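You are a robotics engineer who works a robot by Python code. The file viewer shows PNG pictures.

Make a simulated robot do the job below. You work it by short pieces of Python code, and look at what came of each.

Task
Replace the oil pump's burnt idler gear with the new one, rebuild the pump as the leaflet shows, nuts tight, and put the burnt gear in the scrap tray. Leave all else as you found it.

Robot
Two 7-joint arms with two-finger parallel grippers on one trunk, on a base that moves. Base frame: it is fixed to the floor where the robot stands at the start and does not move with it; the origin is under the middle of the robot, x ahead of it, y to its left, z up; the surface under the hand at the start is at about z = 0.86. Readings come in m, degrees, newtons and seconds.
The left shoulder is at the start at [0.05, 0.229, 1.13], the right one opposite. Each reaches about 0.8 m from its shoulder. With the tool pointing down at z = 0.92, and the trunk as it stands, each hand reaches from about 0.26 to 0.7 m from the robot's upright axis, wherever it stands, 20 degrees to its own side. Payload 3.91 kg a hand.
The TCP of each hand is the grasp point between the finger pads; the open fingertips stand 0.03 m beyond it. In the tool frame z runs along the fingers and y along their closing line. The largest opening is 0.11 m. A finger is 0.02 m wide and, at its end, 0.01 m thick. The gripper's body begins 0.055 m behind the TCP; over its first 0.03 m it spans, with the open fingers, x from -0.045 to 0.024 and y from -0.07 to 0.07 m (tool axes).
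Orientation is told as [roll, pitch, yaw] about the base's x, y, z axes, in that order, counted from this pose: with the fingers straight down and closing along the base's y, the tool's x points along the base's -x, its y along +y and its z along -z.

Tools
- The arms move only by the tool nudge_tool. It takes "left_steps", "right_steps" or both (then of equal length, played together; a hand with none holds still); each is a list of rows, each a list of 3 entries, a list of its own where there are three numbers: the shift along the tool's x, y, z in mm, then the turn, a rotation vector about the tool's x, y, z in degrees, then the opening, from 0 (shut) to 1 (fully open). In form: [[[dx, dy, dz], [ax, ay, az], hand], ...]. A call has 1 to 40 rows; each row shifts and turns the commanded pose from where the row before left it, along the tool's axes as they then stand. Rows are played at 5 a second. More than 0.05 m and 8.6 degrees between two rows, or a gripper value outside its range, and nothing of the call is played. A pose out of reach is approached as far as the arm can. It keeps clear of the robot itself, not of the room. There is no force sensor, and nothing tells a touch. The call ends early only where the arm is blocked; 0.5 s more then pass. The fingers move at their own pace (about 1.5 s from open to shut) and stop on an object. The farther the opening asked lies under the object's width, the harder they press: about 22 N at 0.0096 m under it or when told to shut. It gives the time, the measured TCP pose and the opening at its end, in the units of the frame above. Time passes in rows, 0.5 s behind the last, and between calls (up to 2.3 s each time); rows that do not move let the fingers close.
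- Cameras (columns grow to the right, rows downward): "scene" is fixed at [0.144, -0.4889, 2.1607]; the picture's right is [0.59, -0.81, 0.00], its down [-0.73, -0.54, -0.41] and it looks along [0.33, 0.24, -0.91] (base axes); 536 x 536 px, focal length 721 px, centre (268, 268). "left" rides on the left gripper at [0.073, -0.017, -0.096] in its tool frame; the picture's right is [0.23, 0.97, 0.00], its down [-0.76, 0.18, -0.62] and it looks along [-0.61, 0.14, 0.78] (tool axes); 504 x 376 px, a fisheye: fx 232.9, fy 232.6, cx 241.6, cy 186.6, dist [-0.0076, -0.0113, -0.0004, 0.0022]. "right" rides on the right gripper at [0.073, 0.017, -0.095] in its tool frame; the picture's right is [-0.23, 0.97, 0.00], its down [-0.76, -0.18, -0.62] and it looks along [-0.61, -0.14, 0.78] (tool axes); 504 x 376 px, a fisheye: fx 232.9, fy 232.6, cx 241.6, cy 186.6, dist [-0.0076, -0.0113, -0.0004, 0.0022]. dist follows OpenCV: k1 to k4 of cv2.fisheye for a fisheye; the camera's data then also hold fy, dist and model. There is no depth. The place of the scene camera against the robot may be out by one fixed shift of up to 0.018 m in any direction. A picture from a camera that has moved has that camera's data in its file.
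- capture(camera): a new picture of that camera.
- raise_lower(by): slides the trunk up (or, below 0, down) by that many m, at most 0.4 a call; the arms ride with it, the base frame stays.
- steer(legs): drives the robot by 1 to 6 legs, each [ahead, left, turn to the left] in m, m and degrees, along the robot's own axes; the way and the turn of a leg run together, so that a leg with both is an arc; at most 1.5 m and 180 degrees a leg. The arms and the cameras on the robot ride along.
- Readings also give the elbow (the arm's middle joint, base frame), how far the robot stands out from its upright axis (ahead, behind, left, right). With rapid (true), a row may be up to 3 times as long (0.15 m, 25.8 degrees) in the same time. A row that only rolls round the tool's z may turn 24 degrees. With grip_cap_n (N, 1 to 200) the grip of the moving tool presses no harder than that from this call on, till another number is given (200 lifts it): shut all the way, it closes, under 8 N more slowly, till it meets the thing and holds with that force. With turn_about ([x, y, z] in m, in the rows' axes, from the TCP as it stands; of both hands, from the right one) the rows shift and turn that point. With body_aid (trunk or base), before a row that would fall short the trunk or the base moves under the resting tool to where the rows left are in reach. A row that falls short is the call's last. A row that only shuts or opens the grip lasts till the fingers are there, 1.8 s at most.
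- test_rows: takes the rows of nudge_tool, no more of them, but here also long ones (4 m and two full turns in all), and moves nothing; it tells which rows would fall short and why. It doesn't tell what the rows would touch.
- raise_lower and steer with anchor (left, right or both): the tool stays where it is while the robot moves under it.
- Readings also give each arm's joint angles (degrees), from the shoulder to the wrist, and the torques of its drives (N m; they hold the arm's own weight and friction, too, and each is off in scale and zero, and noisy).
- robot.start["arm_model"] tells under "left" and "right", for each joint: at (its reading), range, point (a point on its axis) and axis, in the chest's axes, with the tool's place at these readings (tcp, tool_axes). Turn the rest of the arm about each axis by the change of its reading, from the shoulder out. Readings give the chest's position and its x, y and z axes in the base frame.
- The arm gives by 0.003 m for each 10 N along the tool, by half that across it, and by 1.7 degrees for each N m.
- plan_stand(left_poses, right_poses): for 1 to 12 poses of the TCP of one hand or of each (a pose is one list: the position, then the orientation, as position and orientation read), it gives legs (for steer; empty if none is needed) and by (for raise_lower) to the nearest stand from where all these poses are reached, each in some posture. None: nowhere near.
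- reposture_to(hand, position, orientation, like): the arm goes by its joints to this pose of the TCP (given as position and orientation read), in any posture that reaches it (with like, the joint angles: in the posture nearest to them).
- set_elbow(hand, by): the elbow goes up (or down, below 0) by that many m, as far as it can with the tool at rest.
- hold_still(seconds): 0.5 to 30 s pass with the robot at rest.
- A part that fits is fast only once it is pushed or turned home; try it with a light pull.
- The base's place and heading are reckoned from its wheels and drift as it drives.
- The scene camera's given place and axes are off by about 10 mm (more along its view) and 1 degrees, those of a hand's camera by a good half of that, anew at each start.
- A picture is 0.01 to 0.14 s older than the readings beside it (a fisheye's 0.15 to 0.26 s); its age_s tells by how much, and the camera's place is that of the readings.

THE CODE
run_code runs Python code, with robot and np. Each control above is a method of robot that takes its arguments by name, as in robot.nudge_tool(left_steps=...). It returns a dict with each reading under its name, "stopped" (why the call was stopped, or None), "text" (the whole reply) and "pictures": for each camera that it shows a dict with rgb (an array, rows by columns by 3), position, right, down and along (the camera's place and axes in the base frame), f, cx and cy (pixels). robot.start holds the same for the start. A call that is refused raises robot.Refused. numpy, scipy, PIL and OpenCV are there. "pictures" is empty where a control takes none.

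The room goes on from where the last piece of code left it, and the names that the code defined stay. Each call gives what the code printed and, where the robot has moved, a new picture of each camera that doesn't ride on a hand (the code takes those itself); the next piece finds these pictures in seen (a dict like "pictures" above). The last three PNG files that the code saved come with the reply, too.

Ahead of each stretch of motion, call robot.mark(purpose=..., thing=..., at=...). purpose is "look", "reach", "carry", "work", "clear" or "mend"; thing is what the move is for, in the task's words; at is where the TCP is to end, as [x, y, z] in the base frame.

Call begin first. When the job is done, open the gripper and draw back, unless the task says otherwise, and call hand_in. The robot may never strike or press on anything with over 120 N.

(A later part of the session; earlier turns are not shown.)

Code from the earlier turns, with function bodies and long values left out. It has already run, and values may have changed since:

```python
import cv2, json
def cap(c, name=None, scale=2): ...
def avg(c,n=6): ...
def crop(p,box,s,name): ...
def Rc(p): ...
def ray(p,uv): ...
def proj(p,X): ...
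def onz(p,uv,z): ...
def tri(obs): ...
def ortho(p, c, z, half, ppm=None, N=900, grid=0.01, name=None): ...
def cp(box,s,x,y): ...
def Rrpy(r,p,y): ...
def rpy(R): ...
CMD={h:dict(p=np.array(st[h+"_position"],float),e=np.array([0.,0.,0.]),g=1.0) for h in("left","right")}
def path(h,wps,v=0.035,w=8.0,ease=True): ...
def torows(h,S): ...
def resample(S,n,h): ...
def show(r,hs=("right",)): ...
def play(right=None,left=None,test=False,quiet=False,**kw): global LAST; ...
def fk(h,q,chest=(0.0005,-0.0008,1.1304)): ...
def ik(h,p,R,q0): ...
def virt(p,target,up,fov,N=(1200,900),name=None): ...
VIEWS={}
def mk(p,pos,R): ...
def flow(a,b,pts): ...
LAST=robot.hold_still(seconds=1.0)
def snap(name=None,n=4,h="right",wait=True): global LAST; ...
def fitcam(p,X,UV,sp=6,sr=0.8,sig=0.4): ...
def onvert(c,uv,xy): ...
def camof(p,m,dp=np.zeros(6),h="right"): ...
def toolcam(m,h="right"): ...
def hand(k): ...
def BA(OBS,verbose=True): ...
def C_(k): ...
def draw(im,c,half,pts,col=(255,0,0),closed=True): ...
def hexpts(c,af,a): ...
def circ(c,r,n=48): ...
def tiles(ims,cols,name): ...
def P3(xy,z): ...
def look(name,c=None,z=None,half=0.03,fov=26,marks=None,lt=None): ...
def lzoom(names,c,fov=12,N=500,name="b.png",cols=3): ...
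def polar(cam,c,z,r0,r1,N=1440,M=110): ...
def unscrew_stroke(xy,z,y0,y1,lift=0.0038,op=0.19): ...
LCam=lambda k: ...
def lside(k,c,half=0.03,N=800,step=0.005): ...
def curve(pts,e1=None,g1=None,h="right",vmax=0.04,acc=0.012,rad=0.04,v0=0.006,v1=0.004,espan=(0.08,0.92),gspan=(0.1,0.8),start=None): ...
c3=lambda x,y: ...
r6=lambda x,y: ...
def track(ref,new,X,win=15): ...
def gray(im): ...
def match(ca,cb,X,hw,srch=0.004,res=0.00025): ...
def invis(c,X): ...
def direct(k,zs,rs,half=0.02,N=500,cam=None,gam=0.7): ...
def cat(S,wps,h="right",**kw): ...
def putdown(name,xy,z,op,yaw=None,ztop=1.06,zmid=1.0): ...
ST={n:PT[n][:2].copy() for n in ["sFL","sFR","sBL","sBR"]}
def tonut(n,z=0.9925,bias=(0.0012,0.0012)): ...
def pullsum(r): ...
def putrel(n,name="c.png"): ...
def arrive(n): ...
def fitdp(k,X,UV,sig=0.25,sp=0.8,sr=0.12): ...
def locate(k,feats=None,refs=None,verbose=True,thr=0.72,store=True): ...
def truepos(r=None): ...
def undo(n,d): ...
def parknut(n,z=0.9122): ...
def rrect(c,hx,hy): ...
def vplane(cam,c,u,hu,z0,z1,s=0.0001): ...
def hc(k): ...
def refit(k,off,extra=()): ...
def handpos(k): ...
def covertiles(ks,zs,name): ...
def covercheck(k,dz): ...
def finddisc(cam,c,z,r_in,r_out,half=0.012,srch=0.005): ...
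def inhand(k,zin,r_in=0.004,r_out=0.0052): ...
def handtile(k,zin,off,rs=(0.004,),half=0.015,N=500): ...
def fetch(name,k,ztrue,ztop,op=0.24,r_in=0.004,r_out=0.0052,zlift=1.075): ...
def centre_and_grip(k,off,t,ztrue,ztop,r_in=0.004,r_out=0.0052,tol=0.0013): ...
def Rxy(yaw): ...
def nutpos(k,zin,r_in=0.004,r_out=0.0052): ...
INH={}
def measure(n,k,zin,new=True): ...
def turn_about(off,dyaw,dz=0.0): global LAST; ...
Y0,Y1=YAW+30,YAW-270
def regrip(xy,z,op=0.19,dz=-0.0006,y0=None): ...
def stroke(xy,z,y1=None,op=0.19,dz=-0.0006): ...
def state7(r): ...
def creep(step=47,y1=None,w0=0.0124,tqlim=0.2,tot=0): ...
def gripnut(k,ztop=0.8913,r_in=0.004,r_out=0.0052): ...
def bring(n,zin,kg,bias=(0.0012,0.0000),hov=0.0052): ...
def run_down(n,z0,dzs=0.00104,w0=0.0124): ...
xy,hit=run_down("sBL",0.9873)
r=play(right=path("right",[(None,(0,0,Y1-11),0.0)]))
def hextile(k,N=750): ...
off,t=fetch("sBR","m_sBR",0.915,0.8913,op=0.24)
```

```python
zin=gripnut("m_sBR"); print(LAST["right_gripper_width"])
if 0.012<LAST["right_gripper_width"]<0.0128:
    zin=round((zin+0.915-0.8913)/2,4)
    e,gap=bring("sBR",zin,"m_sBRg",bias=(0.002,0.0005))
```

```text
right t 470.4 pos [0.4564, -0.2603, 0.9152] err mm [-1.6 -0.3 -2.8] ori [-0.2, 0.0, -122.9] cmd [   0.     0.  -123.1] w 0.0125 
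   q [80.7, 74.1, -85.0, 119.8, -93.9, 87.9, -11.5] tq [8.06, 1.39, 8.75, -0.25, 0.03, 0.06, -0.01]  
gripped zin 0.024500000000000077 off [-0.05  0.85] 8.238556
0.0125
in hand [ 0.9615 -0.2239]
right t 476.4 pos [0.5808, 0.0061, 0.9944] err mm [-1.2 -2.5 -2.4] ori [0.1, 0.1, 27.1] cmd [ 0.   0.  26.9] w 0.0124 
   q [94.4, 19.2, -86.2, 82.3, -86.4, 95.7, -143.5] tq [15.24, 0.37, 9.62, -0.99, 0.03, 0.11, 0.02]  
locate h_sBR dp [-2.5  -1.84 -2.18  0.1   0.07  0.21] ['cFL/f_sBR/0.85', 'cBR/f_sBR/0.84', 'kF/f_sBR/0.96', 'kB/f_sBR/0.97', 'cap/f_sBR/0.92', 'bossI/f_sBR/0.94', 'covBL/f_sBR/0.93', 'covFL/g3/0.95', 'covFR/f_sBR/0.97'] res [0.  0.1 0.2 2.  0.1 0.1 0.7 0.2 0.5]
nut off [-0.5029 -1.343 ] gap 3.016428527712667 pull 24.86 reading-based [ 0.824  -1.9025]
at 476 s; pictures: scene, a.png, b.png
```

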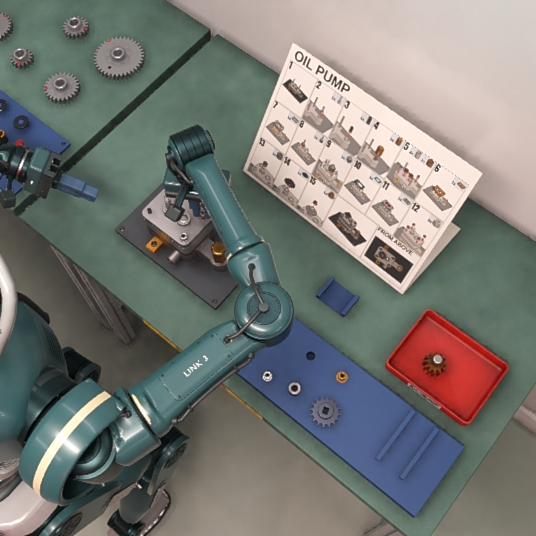

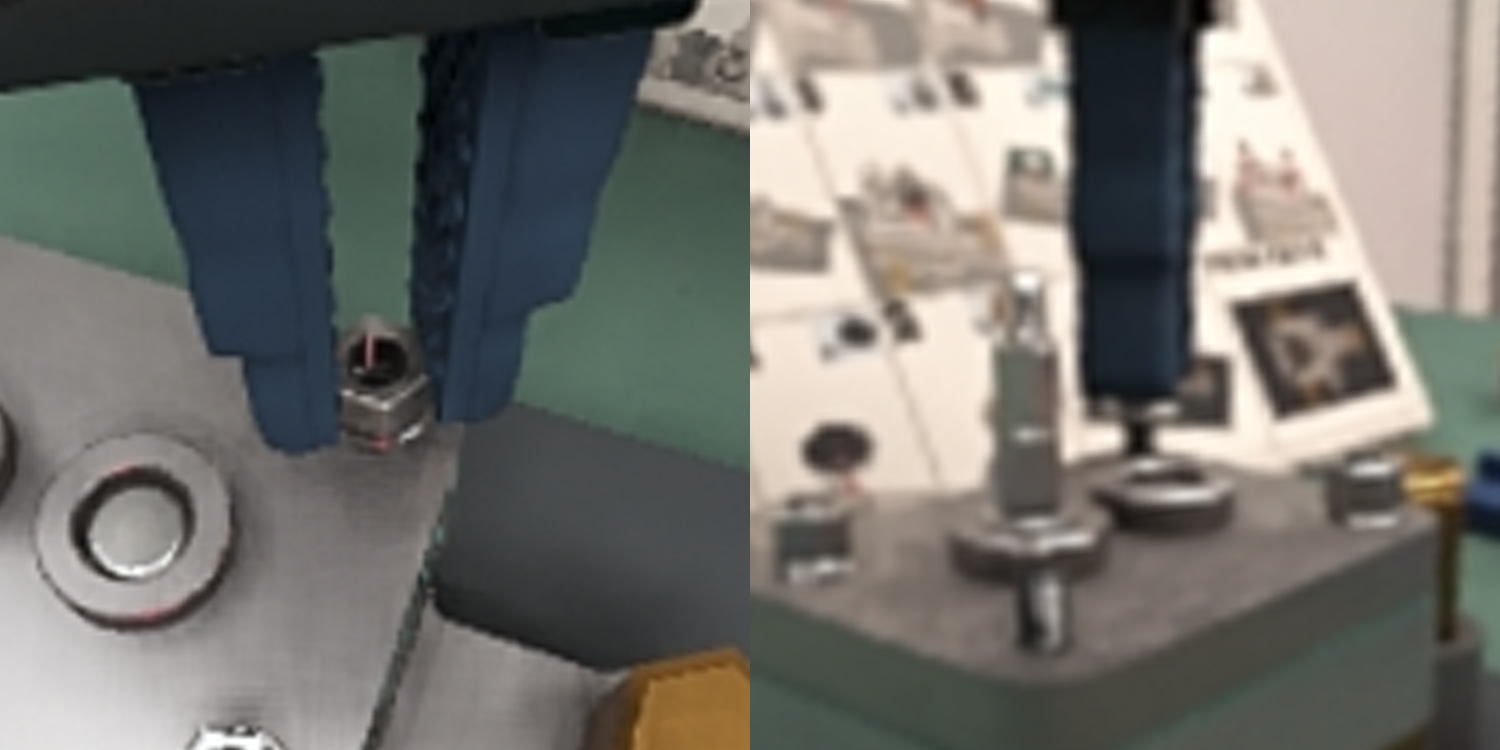

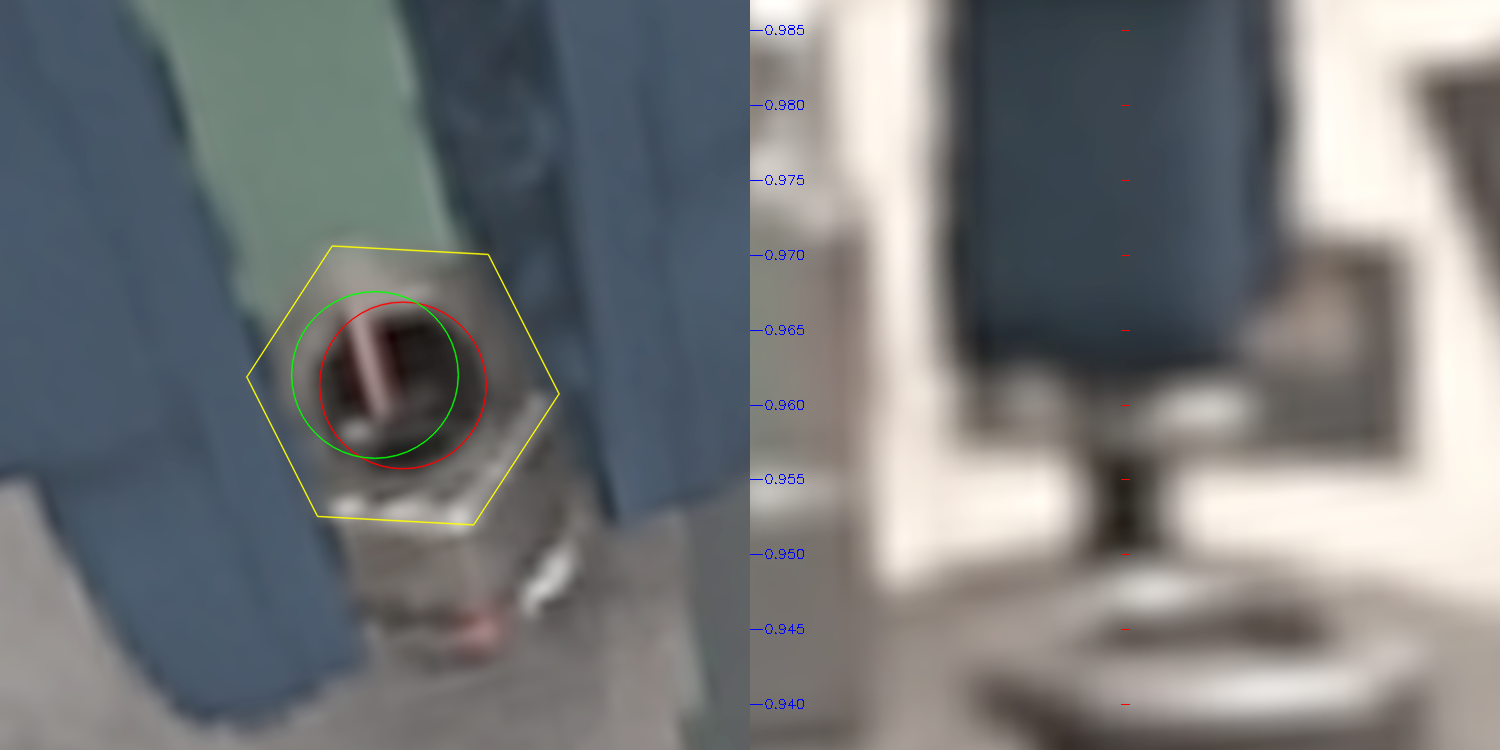

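```python
def trim_and_set(n,zin,d):
    p=CMD["right"]["p"]+np.array(d)
    play(right=path("right",[(p,None,None,0.0015)]),quiet=True)
    e,gap=measure(n,"h_"+n+"2",zin)
    if np.linalg.norm(e)<0.0008:
        dz=(0.9629+zin)-truepos()[2]; print("lower",dz*1000)
        p=CMD["right"]["p"]+np.r_[-0.4*e,dz]
        play(right=path("right",[(p,None,None,0.0015)]),quiet=True)
        e,gap=measure(n,"h_"+n+"3",zin); return True
    return False
ok=trim_and_set("sBR",zin,(0.0003,0.0012,-0.0008))
```

```text
right t 477.2 pos [0.5783, 0.0087, 0.9934] err mm [-4.  -1.1 -2.6] ori [0.1, 0.1, 27.1] cmd [ 0.   0.  26.9] w 0.0124 
   q [94.4, 19.0, -86.2, 82.1, -86.4, 95.7, -143.5] tq [14.99, 0.55, 9.27, -0.63, 0.07, 0.04, -0.01]  
locate h_sBR2 dp [-2.69 -1.81 -1.19  0.14  0.06  0.23] ['cFL/f_sBR/0.85', 'cBR/f_sBR/0.84', 'kF/f_sBR/0.96', 'kB/f_sBR/0.97', 'cap/f_sBR/0.96', 'bossI/f_sBR/0.95', 'covBL/f_sBR/0.95', 'covFL/g3/0.93', 'covFR/f_sBR/0.98'] res [0.1 0.1 0.1 0.8 0.1 0.1 0.4 0.2 0.2]
nut off [-0.3856 -0.1064] gap 3.209627928395964 pull 24.259999999999998 reading-based [-1.676   0.6975]
lower -7.000000000000006
right t 479.0 pos [0.5799, 0.0068, 0.9882] err mm [-2.5 -3.  -0.8] ori [0.0, 0.3, 27.0] cmd [ 0.   0.  26.9] w 0.0124 
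   q [93.9, 18.9, -86.6, 82.0, -86.8, 95.4, -143.6] tq [13.9, -0.47, 8.79, -1.47, -0.34, -0.95, 0.0]  
locate h_sBR3 dp [-3.04 -2.44 -0.23 -0.13  0.21  0.19] ['cFL/f_sBR/0.84', 'cBR/f_sBR/0.89', 'kF/f_sBR/0.95', 'kB/f_sBR/0.99', 'cap/f_sBR/0.94', 'bossI/f_sBR/0.97', 'covBL/f_sBR/0.92', 'covBR/f_sBR/0.96', 'covFL/g3/0.97', 'covFR/f_sBR/0.98'] res [0.1 0.2 0.2 1.6 0.2 0.3 0.4 1.3 0.2 0.3]
nut off [-0.5857 -0.6975] gap -2.8252353695300547 pull 22.689999999999998 reading-based [-0.076  -1.2025]
at 479 s; pictures: scene, a.png, b.png
```

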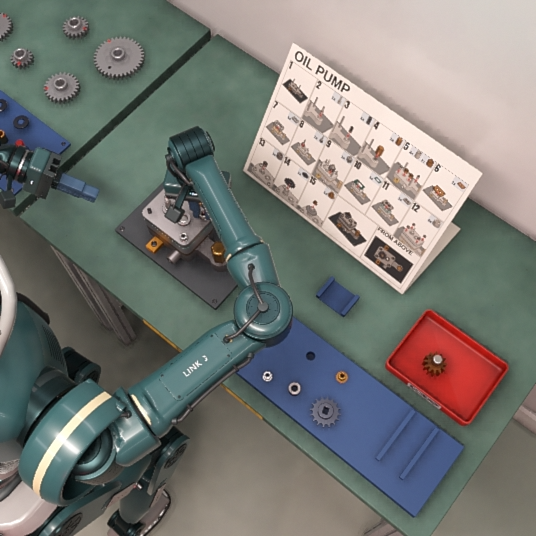

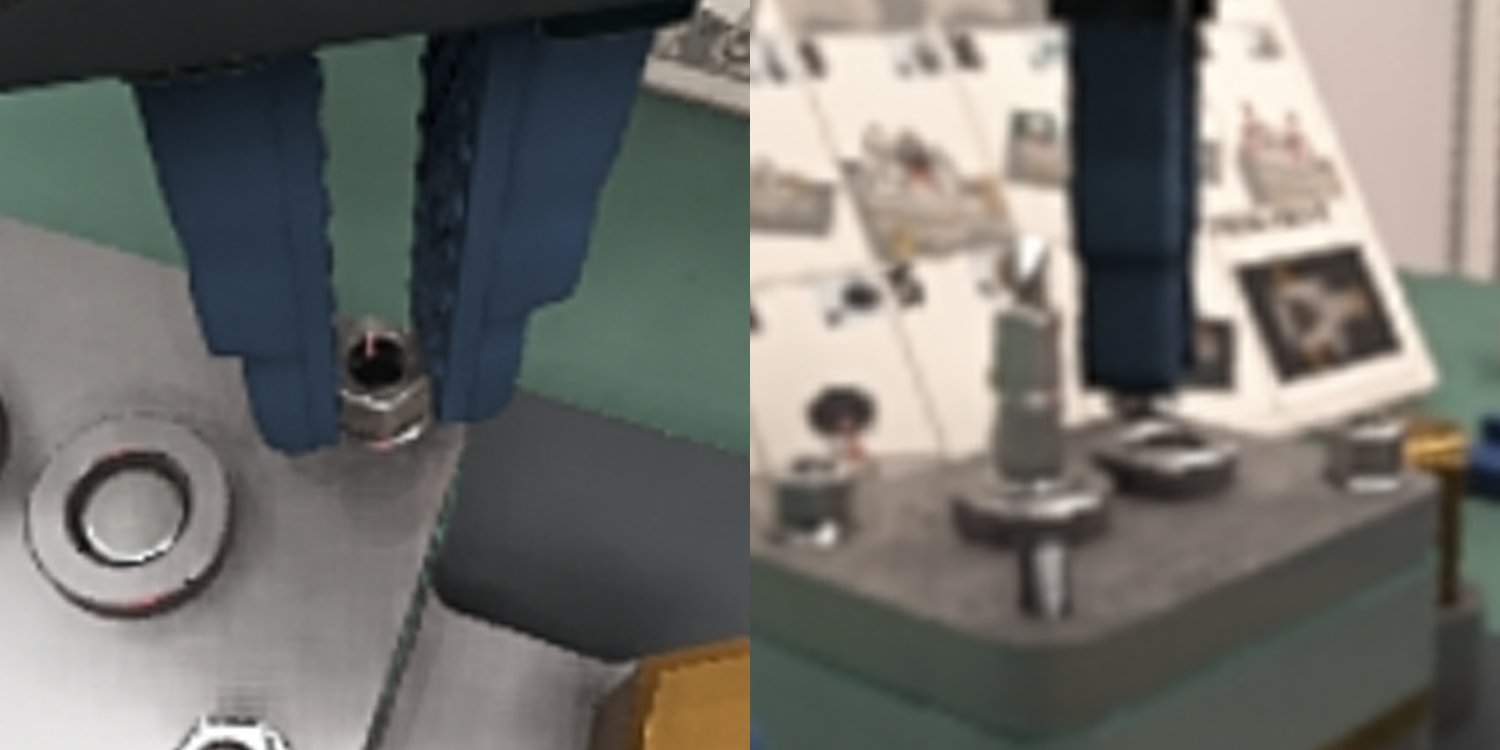

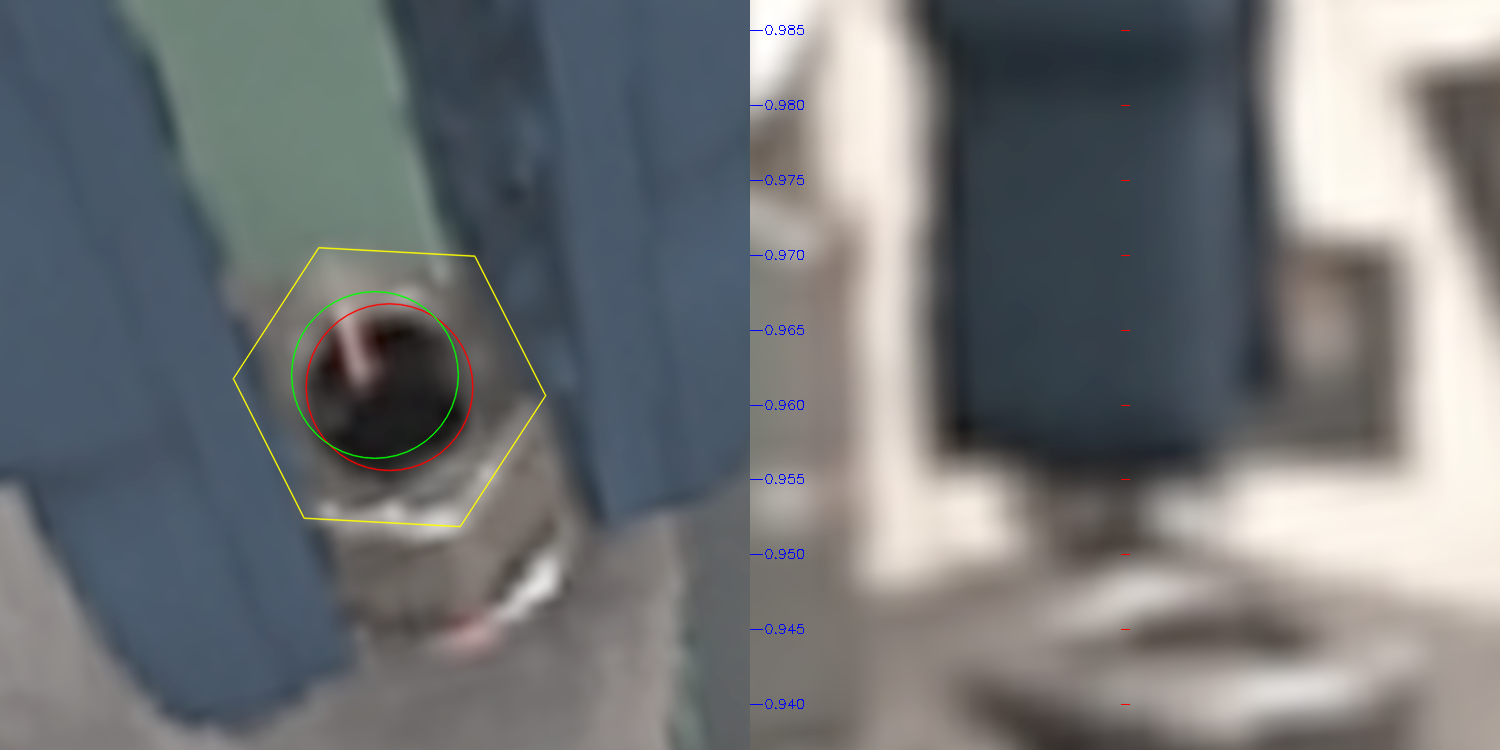

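```python
def creep(step=47,y1=None,w0=0.0124,tqlim=0.4,tot=0,dw=0.0006):
    y1=Y1 if y1 is None else y1
    while CMD["right"]["e"][2]>y1+0.1:
        y=max(y1,CMD["right"]["e"][2]-step); tot+=CMD["right"]["e"][2]-y
        r=play(right=path("right",[(None,(0,0,y),0.0)]),quiet=True); t,w,lag=state7(r)
        print("yaw %.1f total %.0f tq7 %.2f w %.4f lag %.1f pull %.1f z %.4f"%(y,tot,t,w,lag,pullsum(r),r["right_position"][2]))
        if r["stopped"] or abs(t)>tqlim or w>w0+dw: return True,tot
        if t>0.155: step=min(step,20)
    return False,tot
def run_down(n,z0,dzs=0.00104,w0=0.0124):
    c=CMD["right"]; xy=c["p"][:2]+Rxy(c["e"][2])@INH[n][1]
    r=turn_about(INH[n][1],-300,-0.0007); print("   pull",pullsum(r))
    if r["stopped"]: return xy,False
    for i in range(3):
        r=stroke(xy,z0-dzs*i); t,w,lag=state7(r)
        if r["stopped"] or abs(t)>0.18 or abs(w-w0)>0.0004: return xy,False
    r=stroke(xy,z0-dzs*3,y1=Y0-188); t,w,lag=state7(r)
    if r["stopped"] or abs(t)>0.22 or abs(w-w0)>0.0004: return xy,False
    hit,tot=creep(step=41,tot=1388,w0=w0,y1=Y1-(10 if LAST["right_joint angles"][6]<47.5 else 0))
    if not hit:
        y=CMD["right"]["e"][2]
        play(right=regrip(xy,z0-dzs*3-0.0005,dz=-0.0002,y0=y+120),quiet=True); show(LAST)
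        hit,tot=creep(step=20,tot=tot,w0=w0,y1=y)
    return xy,hit
robot.mark(purpose="work",thing="cover nut",at=list(P3(ST["sBR"],0.9815)))
xy,hit=run_down("sBR",0.9873); print(xy-ST["sBR"],hit)
cam,lc=look("t_sBR6"); print(state7(LAST))
tiles([hextile("t_sBR6"),lside("t_sBR6",P3(ST["sBR"],0.962),0.025,750)],2,"b.png")
```

```text
right t 482.1 pos [0.5795, 0.0086, 0.9867] err mm [-2.  -1.6 -1.6] ori [0.2, 0.3, 87.1] cmd [   0.     0.  -273.1] w 0.0124 
   q [99.5, 18.8, -95.2, 82.5, -81.0, 89.5, 156.0] tq [13.52, -1.15, 8.28, -1.33, 0.13, -0.57, 0.04]  
   pull 21.799999999999997
right t 489.6 pos [0.5797, 0.0073, 0.9836] err mm [-2.  -1.9 -3.1] ori [0.0, 0.0, 87.1] cmd [   0.     0.  -273.1] w 0.0124 
   q [98.6, 19.2, -95.0, 82.9, -81.6, 88.9, 156.2] tq [16.46, 0.2, 11.08, -1.87, -0.06, -0.31, -0.01]  
   pull 27.54
right t 496.8 pos [0.5786, 0.0084, 0.9818] err mm [-3.1 -0.8 -3.9] ori [0.1, 0.1, 87.2] cmd [   0.     0.  -273.1] w 0.0124 
   q [98.6, 19.0, -95.1, 82.7, -81.5, 88.9, 156.1] tq [16.6, 1.07, 9.9, -2.03, -0.22, 0.33, 0.03]  
   pull 26.5
right t 504.1 pos [0.5799, 0.0069, 0.9816] err mm [-1.8 -2.3 -3. ] ori [0.2, -0.2, 86.9] cmd [   0.     0.  -273.1] w 0.0124 
   q [98.7, 19.1, -94.7, 82.7, -81.4, 89.2, 156.1] tq [15.38, -0.13, 9.63, -2.06, -0.03, -0.27, 0.01]  
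   pull 25.01
right t 510.6 pos [0.5789, 0.0071, 0.9808] err mm [-2.8 -2.1 -2.8] ori [0.4, -0.5, -161.0] cmd [   0.     0.  -161.1] w 0.0124 
   q [94.8, 19.2, -90.1, 82.8, -85.6, 92.6, 44.8] tq [15.59, -1.28, 10.87, -0.75, -0.22, -1.3, 0.02]  
   pull 26.46
yaw -202.1 total 1429 tq7 0.01 w 0.0124 lag 0.2 pull 23.9 z 0.9804
yaw -243.1 total 1470 tq7 -0.03 w 0.0124 lag 0.4 pull 26.7 z 0.9807
yaw -283.1 total 1510 tq7 0.15 w 0.0124 lag 0.2 pull 25.9 z 0.9814
right t 516.1 pos [0.5798, 0.0068, 0.9815] err mm [-1.9 -2.4 -2. ] ori [0.2, 0.0, -162.6] cmd [   0.     0.  -163.1] w 0.0124 
   q [95.5, 19.3, -90.6, 82.8, -85.1, 92.0, 46.2] tq [13.39, 0.55, 8.74, -1.04, 0.11, -0.07, -0.02]  
yaw -183.1 total 1530 tq7 0.16 w 0.0125 lag 0.4 pull 22.6 z 0.9815
yaw -203.1 total 1550 tq7 0.21 w 0.0127 lag 0.4 pull 22.1 z 0.9814
yaw -223.1 total 1570 tq7 0.11 w 0.0137 lag 0.5 pull 25.0 z 0.9805
[0.0025 0.0017] True
right t 518.5 pos [0.5796, 0.007, 0.9805] err mm [-2.1 -2.2 -3. ] ori [0.2, -0.2, 137.2] cmd [   0.     0.  -223.1] w 0.0137 
   q [97.6, 19.2, -93.2, 82.6, -82.5, 90.4, 106.0] tq [14.96, -0.04, 9.8, -2.09, -0.17, -0.23, 0.04]  
(0.04, 0.0137, np.float64(0.2999999999999545))
at 519 s; pictures: scene, a.png, b.png
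```

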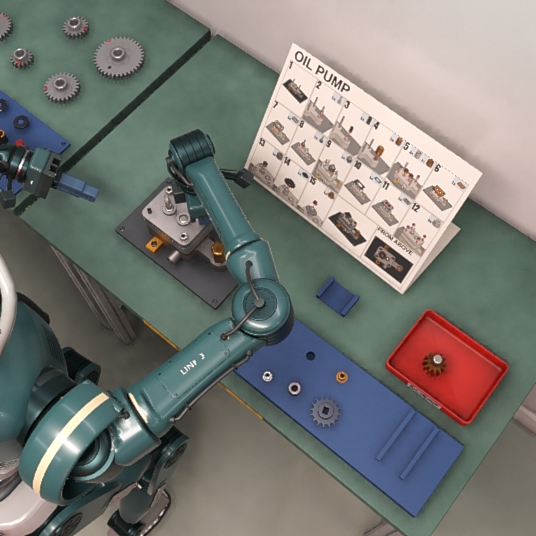

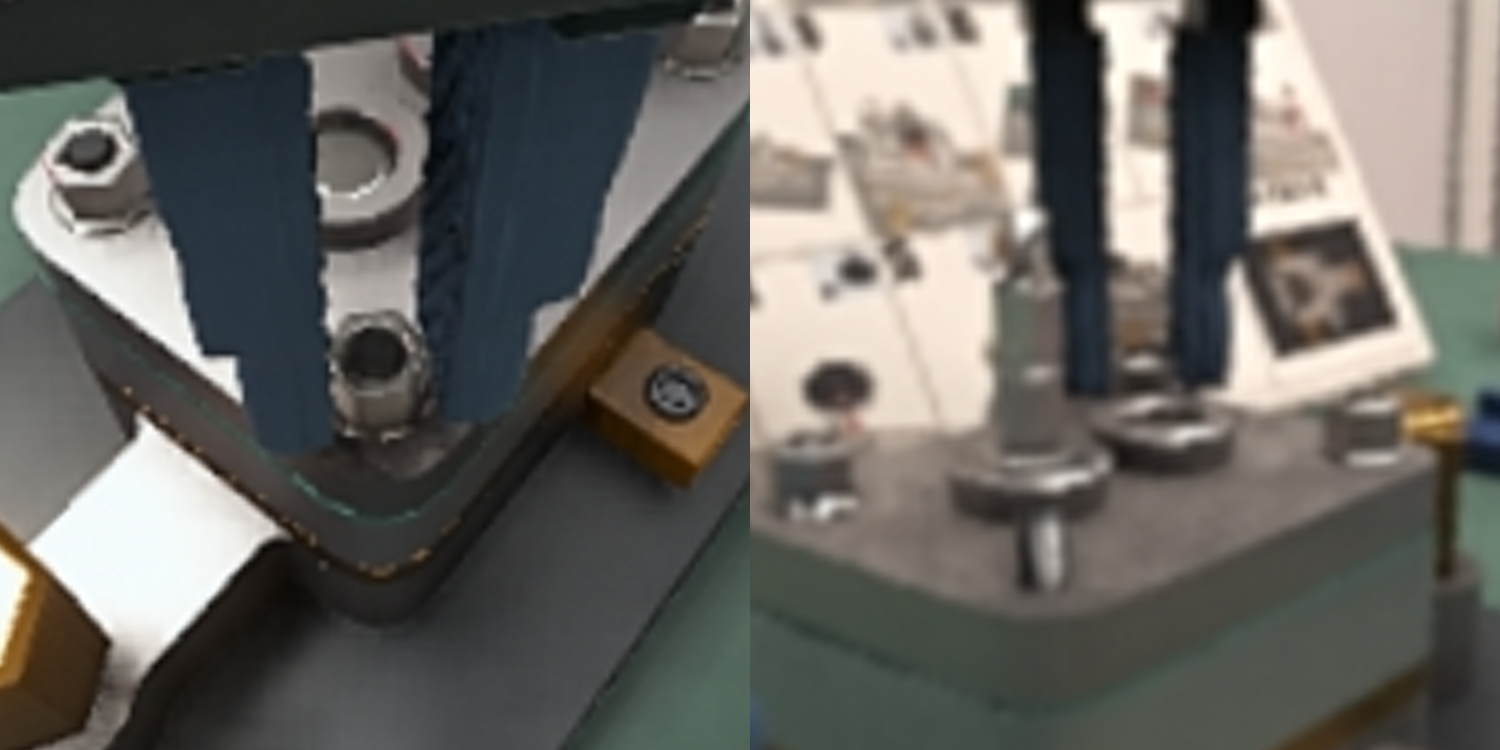

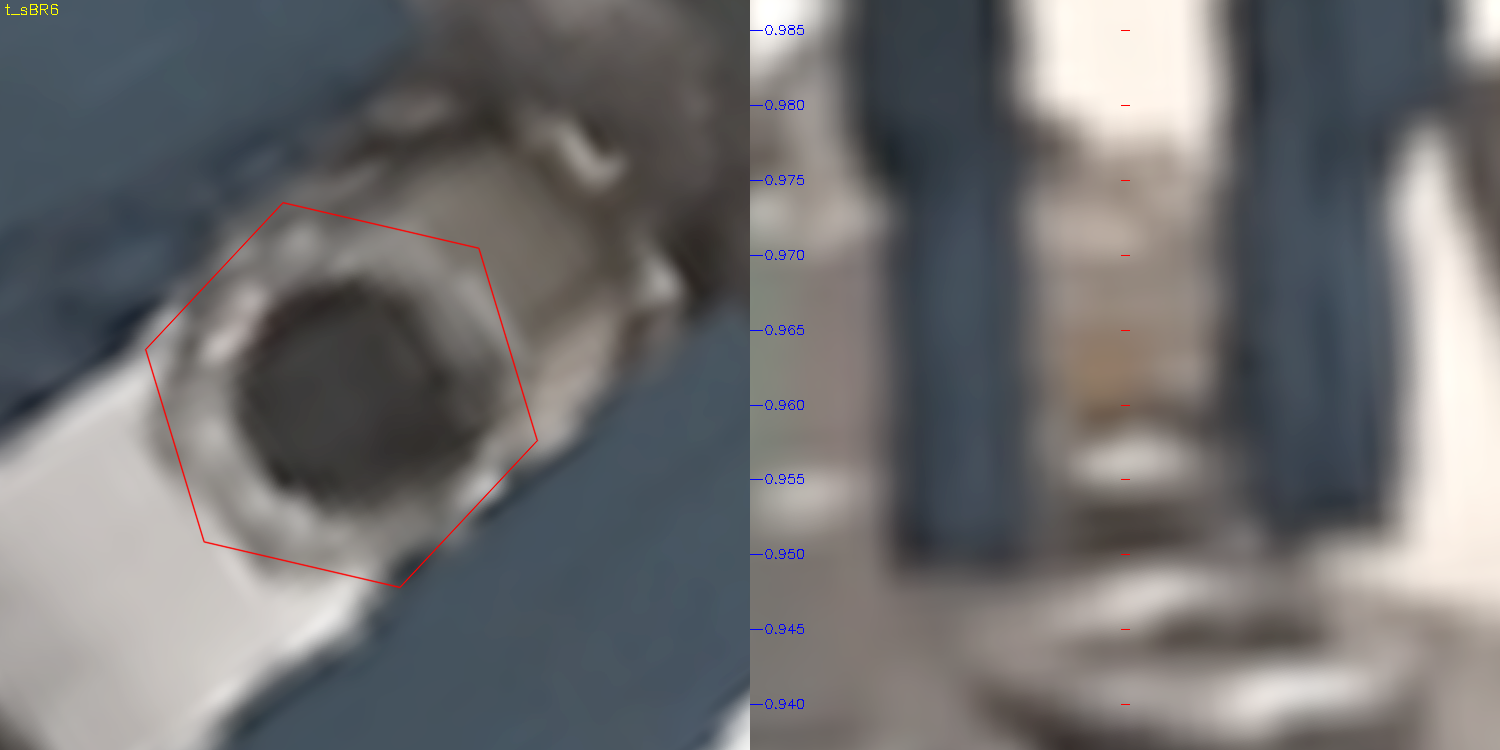

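```python
robot.mark(purpose="clear",thing="cover nut",at=list(P3(xy,1.03)))
play(right=path("right",[(None,None,0.19)]),quiet=True)
off,t=fetch("sFL","m_sFL",0.915,0.8913,op=0.24)
print("tool",Rxy(-123.1).T@off*1000)
tiles([handtile("m_sFL",t[2]-0.8913,off,N=750),virt(hc("m_sFL"),CMD["right"]["p"]+np.array([0,0,-0.03]),(0,0,1),45,(750,750))],2,"a.png")
```

```text
right t 523.8 pos [0.4148, -0.2668, 0.9167] err mm [-0.2 -2.8 -1.3] ori [0.2, -0.1, -122.8] cmd [   0.     0.  -123.1] w 0.026 
   q [84.7, 81.5, -89.1, 128.6, -93.5, 87.2, -10.0] tq [7.03, 1.47, 8.28, -0.42, 0.05, 0.07, -0.03]  
true z 0.9173 off [0.35 1.95] 8.246315
tool [ 1.8247 -0.7717]
at 524 s; pictures: scene, a.png
```

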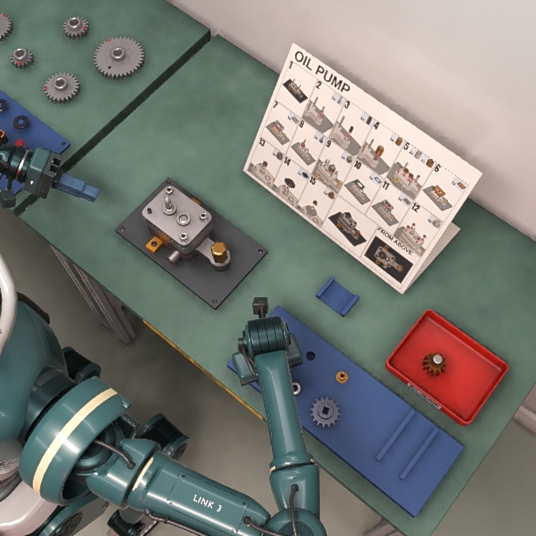

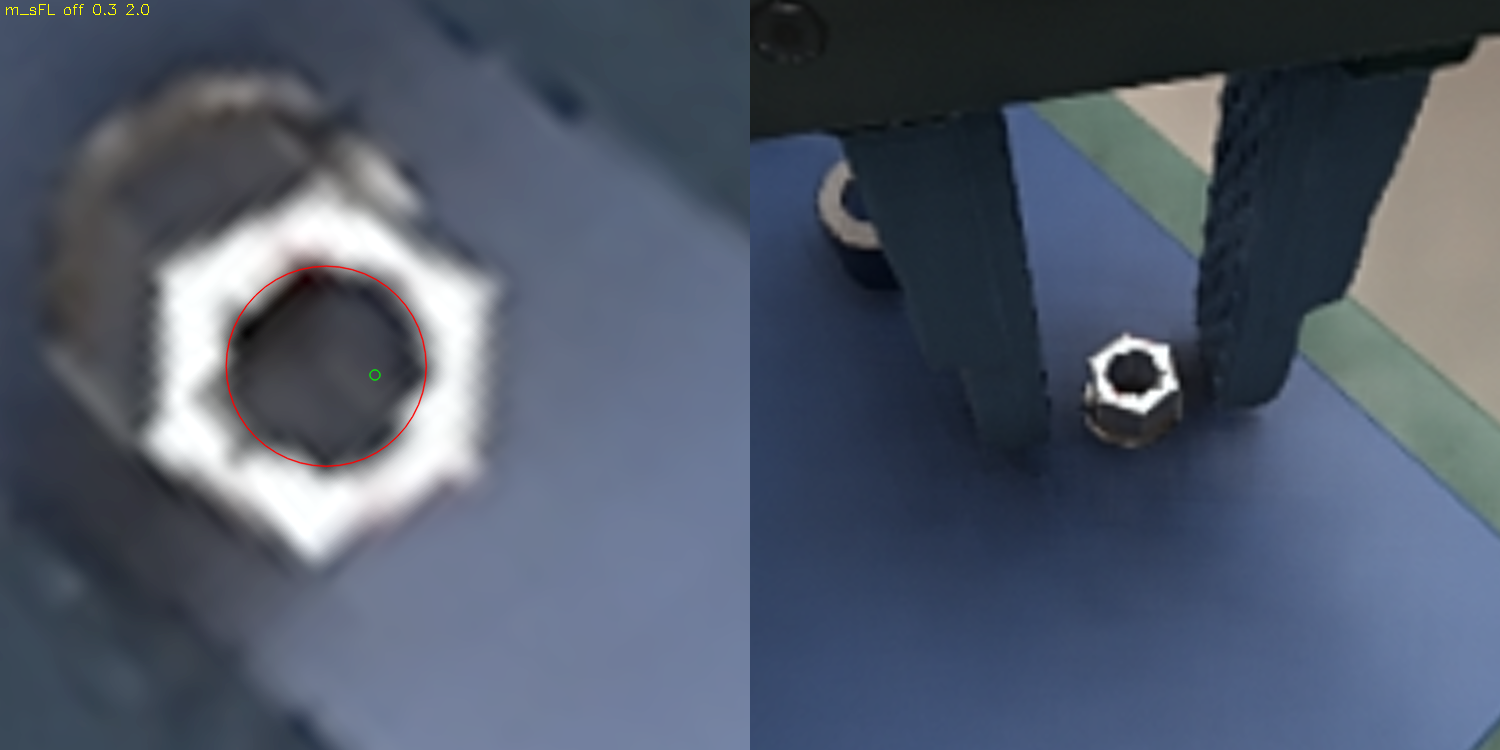

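```python
p=CMD["right"]["p"]+np.array([0.0003,0.0014,-0.0017])
play(right=path("right",[(p,None,0.2,0.003)]),quiet=True)
zin=gripnut("m_sFL"); print(LAST["right_gripper_width"])
if 0.012<LAST["right_gripper_width"]<0.0128:
    zin=round((zin+0.9152-0.8913)/2,4)
    e,gap=bring("sFL",zin,"m_sFLg",bias=(0.0018,0.0008))
```

```text
right t 525.4 pos [0.4147, -0.2642, 0.913] err mm [-0.6 -1.6 -3.3] ori [0.2, -0.1, -122.8] cmd [   0.     0.  -123.1] w 0.0125 
   q [84.3, 81.2, -89.3, 128.6, -93.9, 86.8, -9.7] tq [6.49, 1.18, 8.29, -0.21, 0.02, 0.06, -0.04]  
gripped zin 0.022300000000000098 off [0.65 1.35] 7.5729384
0.0125
in hand [ 0.987  -0.1128]
right t 531.4 pos [0.5293, 0.0954, 0.9921] err mm [-1.3 -3.8 -3.7] ori [-0.1, -0.2, 27.0] cmd [ 0.   0.  26.9] w 0.0125 
   q [94.4, 7.6, -85.8, 83.7, -86.4, 95.1, -130.5] tq [12.01, 0.36, 7.35, -0.91, 0.06, 0.0, -0.02]  
locate h_sFL dp [-1.85 -3.01 -2.9   0.06 -0.43  0.11] ['cFL/f_sFL/0.86', 'cFR/f_sFL/0.78', 'kF/f_sFL/0.93', 'cap/f_sFL/0.97', 'bossI/f_sFL/0.95', 'covBL/f_sFL/0.87', 'covFR/f_sFL/0.98'] res [0.2 0.2 0.2 0.  0.6 7.9 1. ]
nut off [-0.0465 -2.2092] gap 2.299793520427529 pull 19.36 reading-based [ 0.4912 -2.9062]
at 531 s; pictures: scene, a.png, b.png
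```

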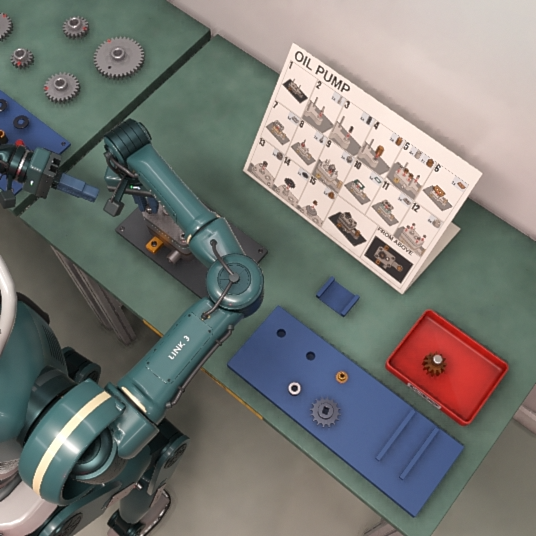

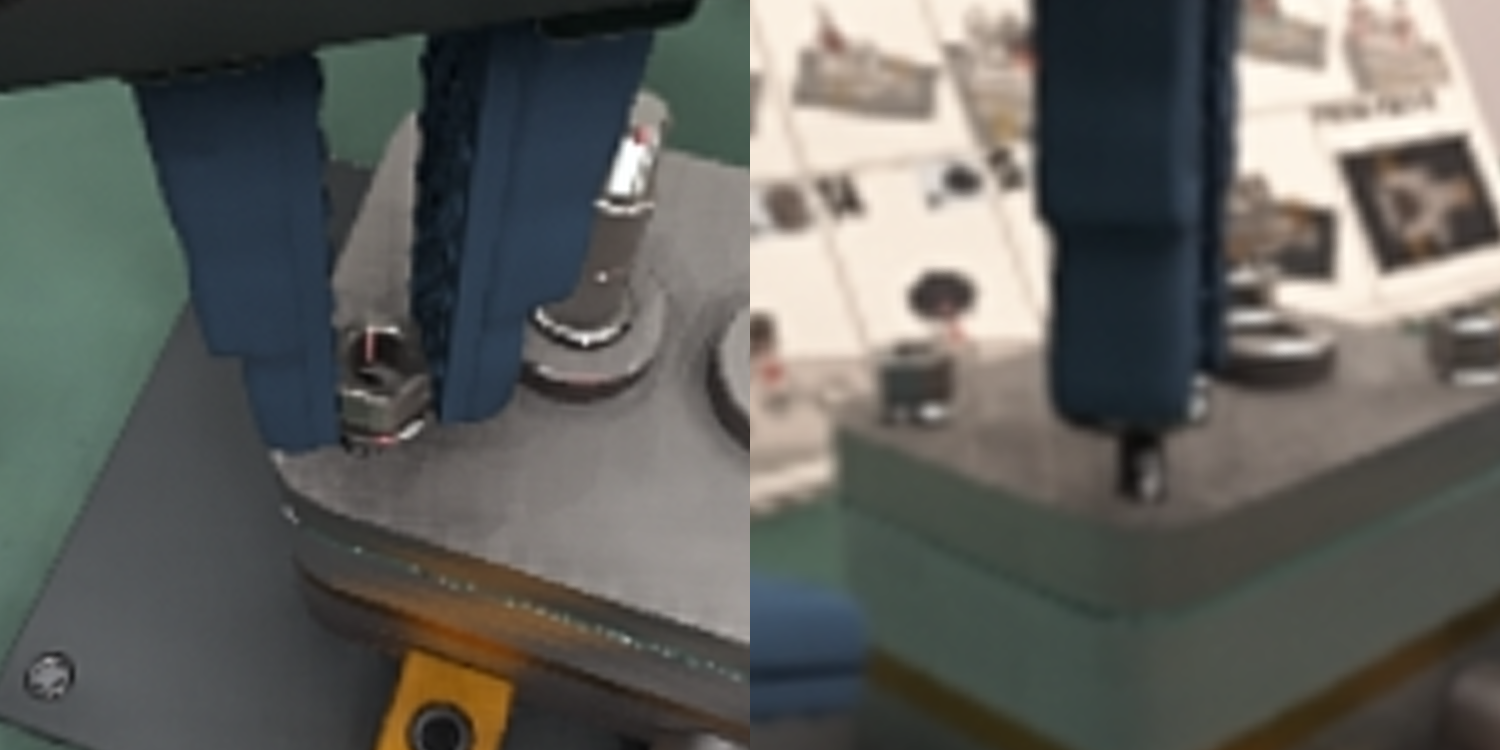

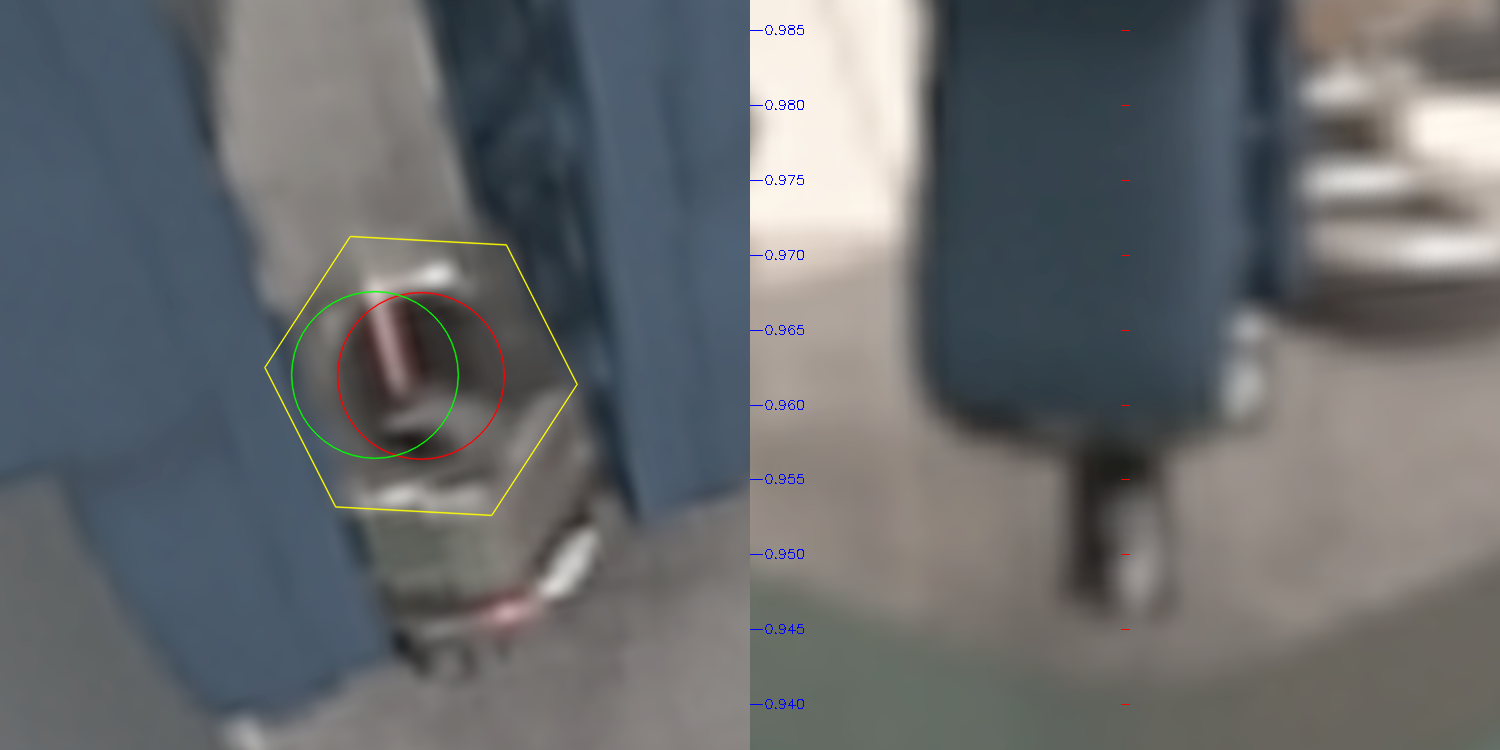

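```python
ok=trim_and_set("sFL",zin,(-0.0001,0.0020,0.0))
```

```text
right t 532.6 pos [0.528, 0.0989, 0.9915] err mm [-2.5 -2.3 -4.3] ori [-0.1, 0.0, 27.0] cmd [ 0.   0.  26.9] w 0.0125 
   q [94.3, 7.1, -85.9, 83.5, -86.4, 95.1, -130.3] tq [14.47, 0.07, 9.56, -0.63, 0.17, 0.04, -0.02]  
locate h_sFL2 dp [-2.33 -2.8  -4.16  0.05 -0.37  0.04] ['cFL/f_sFL/0.82', 'cFR/f_sFL/0.87', 'cBR/f_sFL/0.79', 'kF/f_sFL/0.94', 'kB/f_sFL/0.82', 'cap/f_sFL/0.97', 'bossI/f_sFL/0.92', 'covBL/f_sFL/0.86', 'covFR/f_sFL/0.99'] res [0.2 0.2 0.5 0.2 1.4 0.1 0.1 8.3 0.9]
nut off [-0.6302 -0.0035] gap 1.036245121985746 pull 24.03 reading-based [-0.8088  0.5938]
lower -6.100000000000105
right t 534.5 pos [0.5278, 0.0987, 0.9857] err mm [-3.  -2.5 -4. ] ori [-0.3, 0.0, 26.9] cmd [ 0.   0.  26.9] w 0.0125 
   q [93.9, 7.0, -86.4, 83.4, -86.8, 94.8, -130.2] tq [14.01, -1.11, 10.75, -0.23, 0.36, -0.81, 0.02]  
locate h_sFL3 dp [-2.15 -3.07 -2.74 -0.07 -0.23 -0.06] ['cFR/f_sFL/0.80', 'cBL/f_sFL/0.87', 'kF/f_sFL/0.95', 'cap/f_sFL/0.98', 'bossI/f_sFL/0.94', 'covBL/f_sFL/0.99', 'covFL/f_sFL/0.87', 'covFR/f_sFL/0.98'] res [0.1 0.1 0.4 0.2 0.3 0.9 0.4 0.2]
nut off [-0.2    -0.2702] gap -3.6410231111533298 pull 24.759999999999998 reading-based [-1.0088  0.3938]
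at 534 s; pictures: scene, a.png, b.png
```

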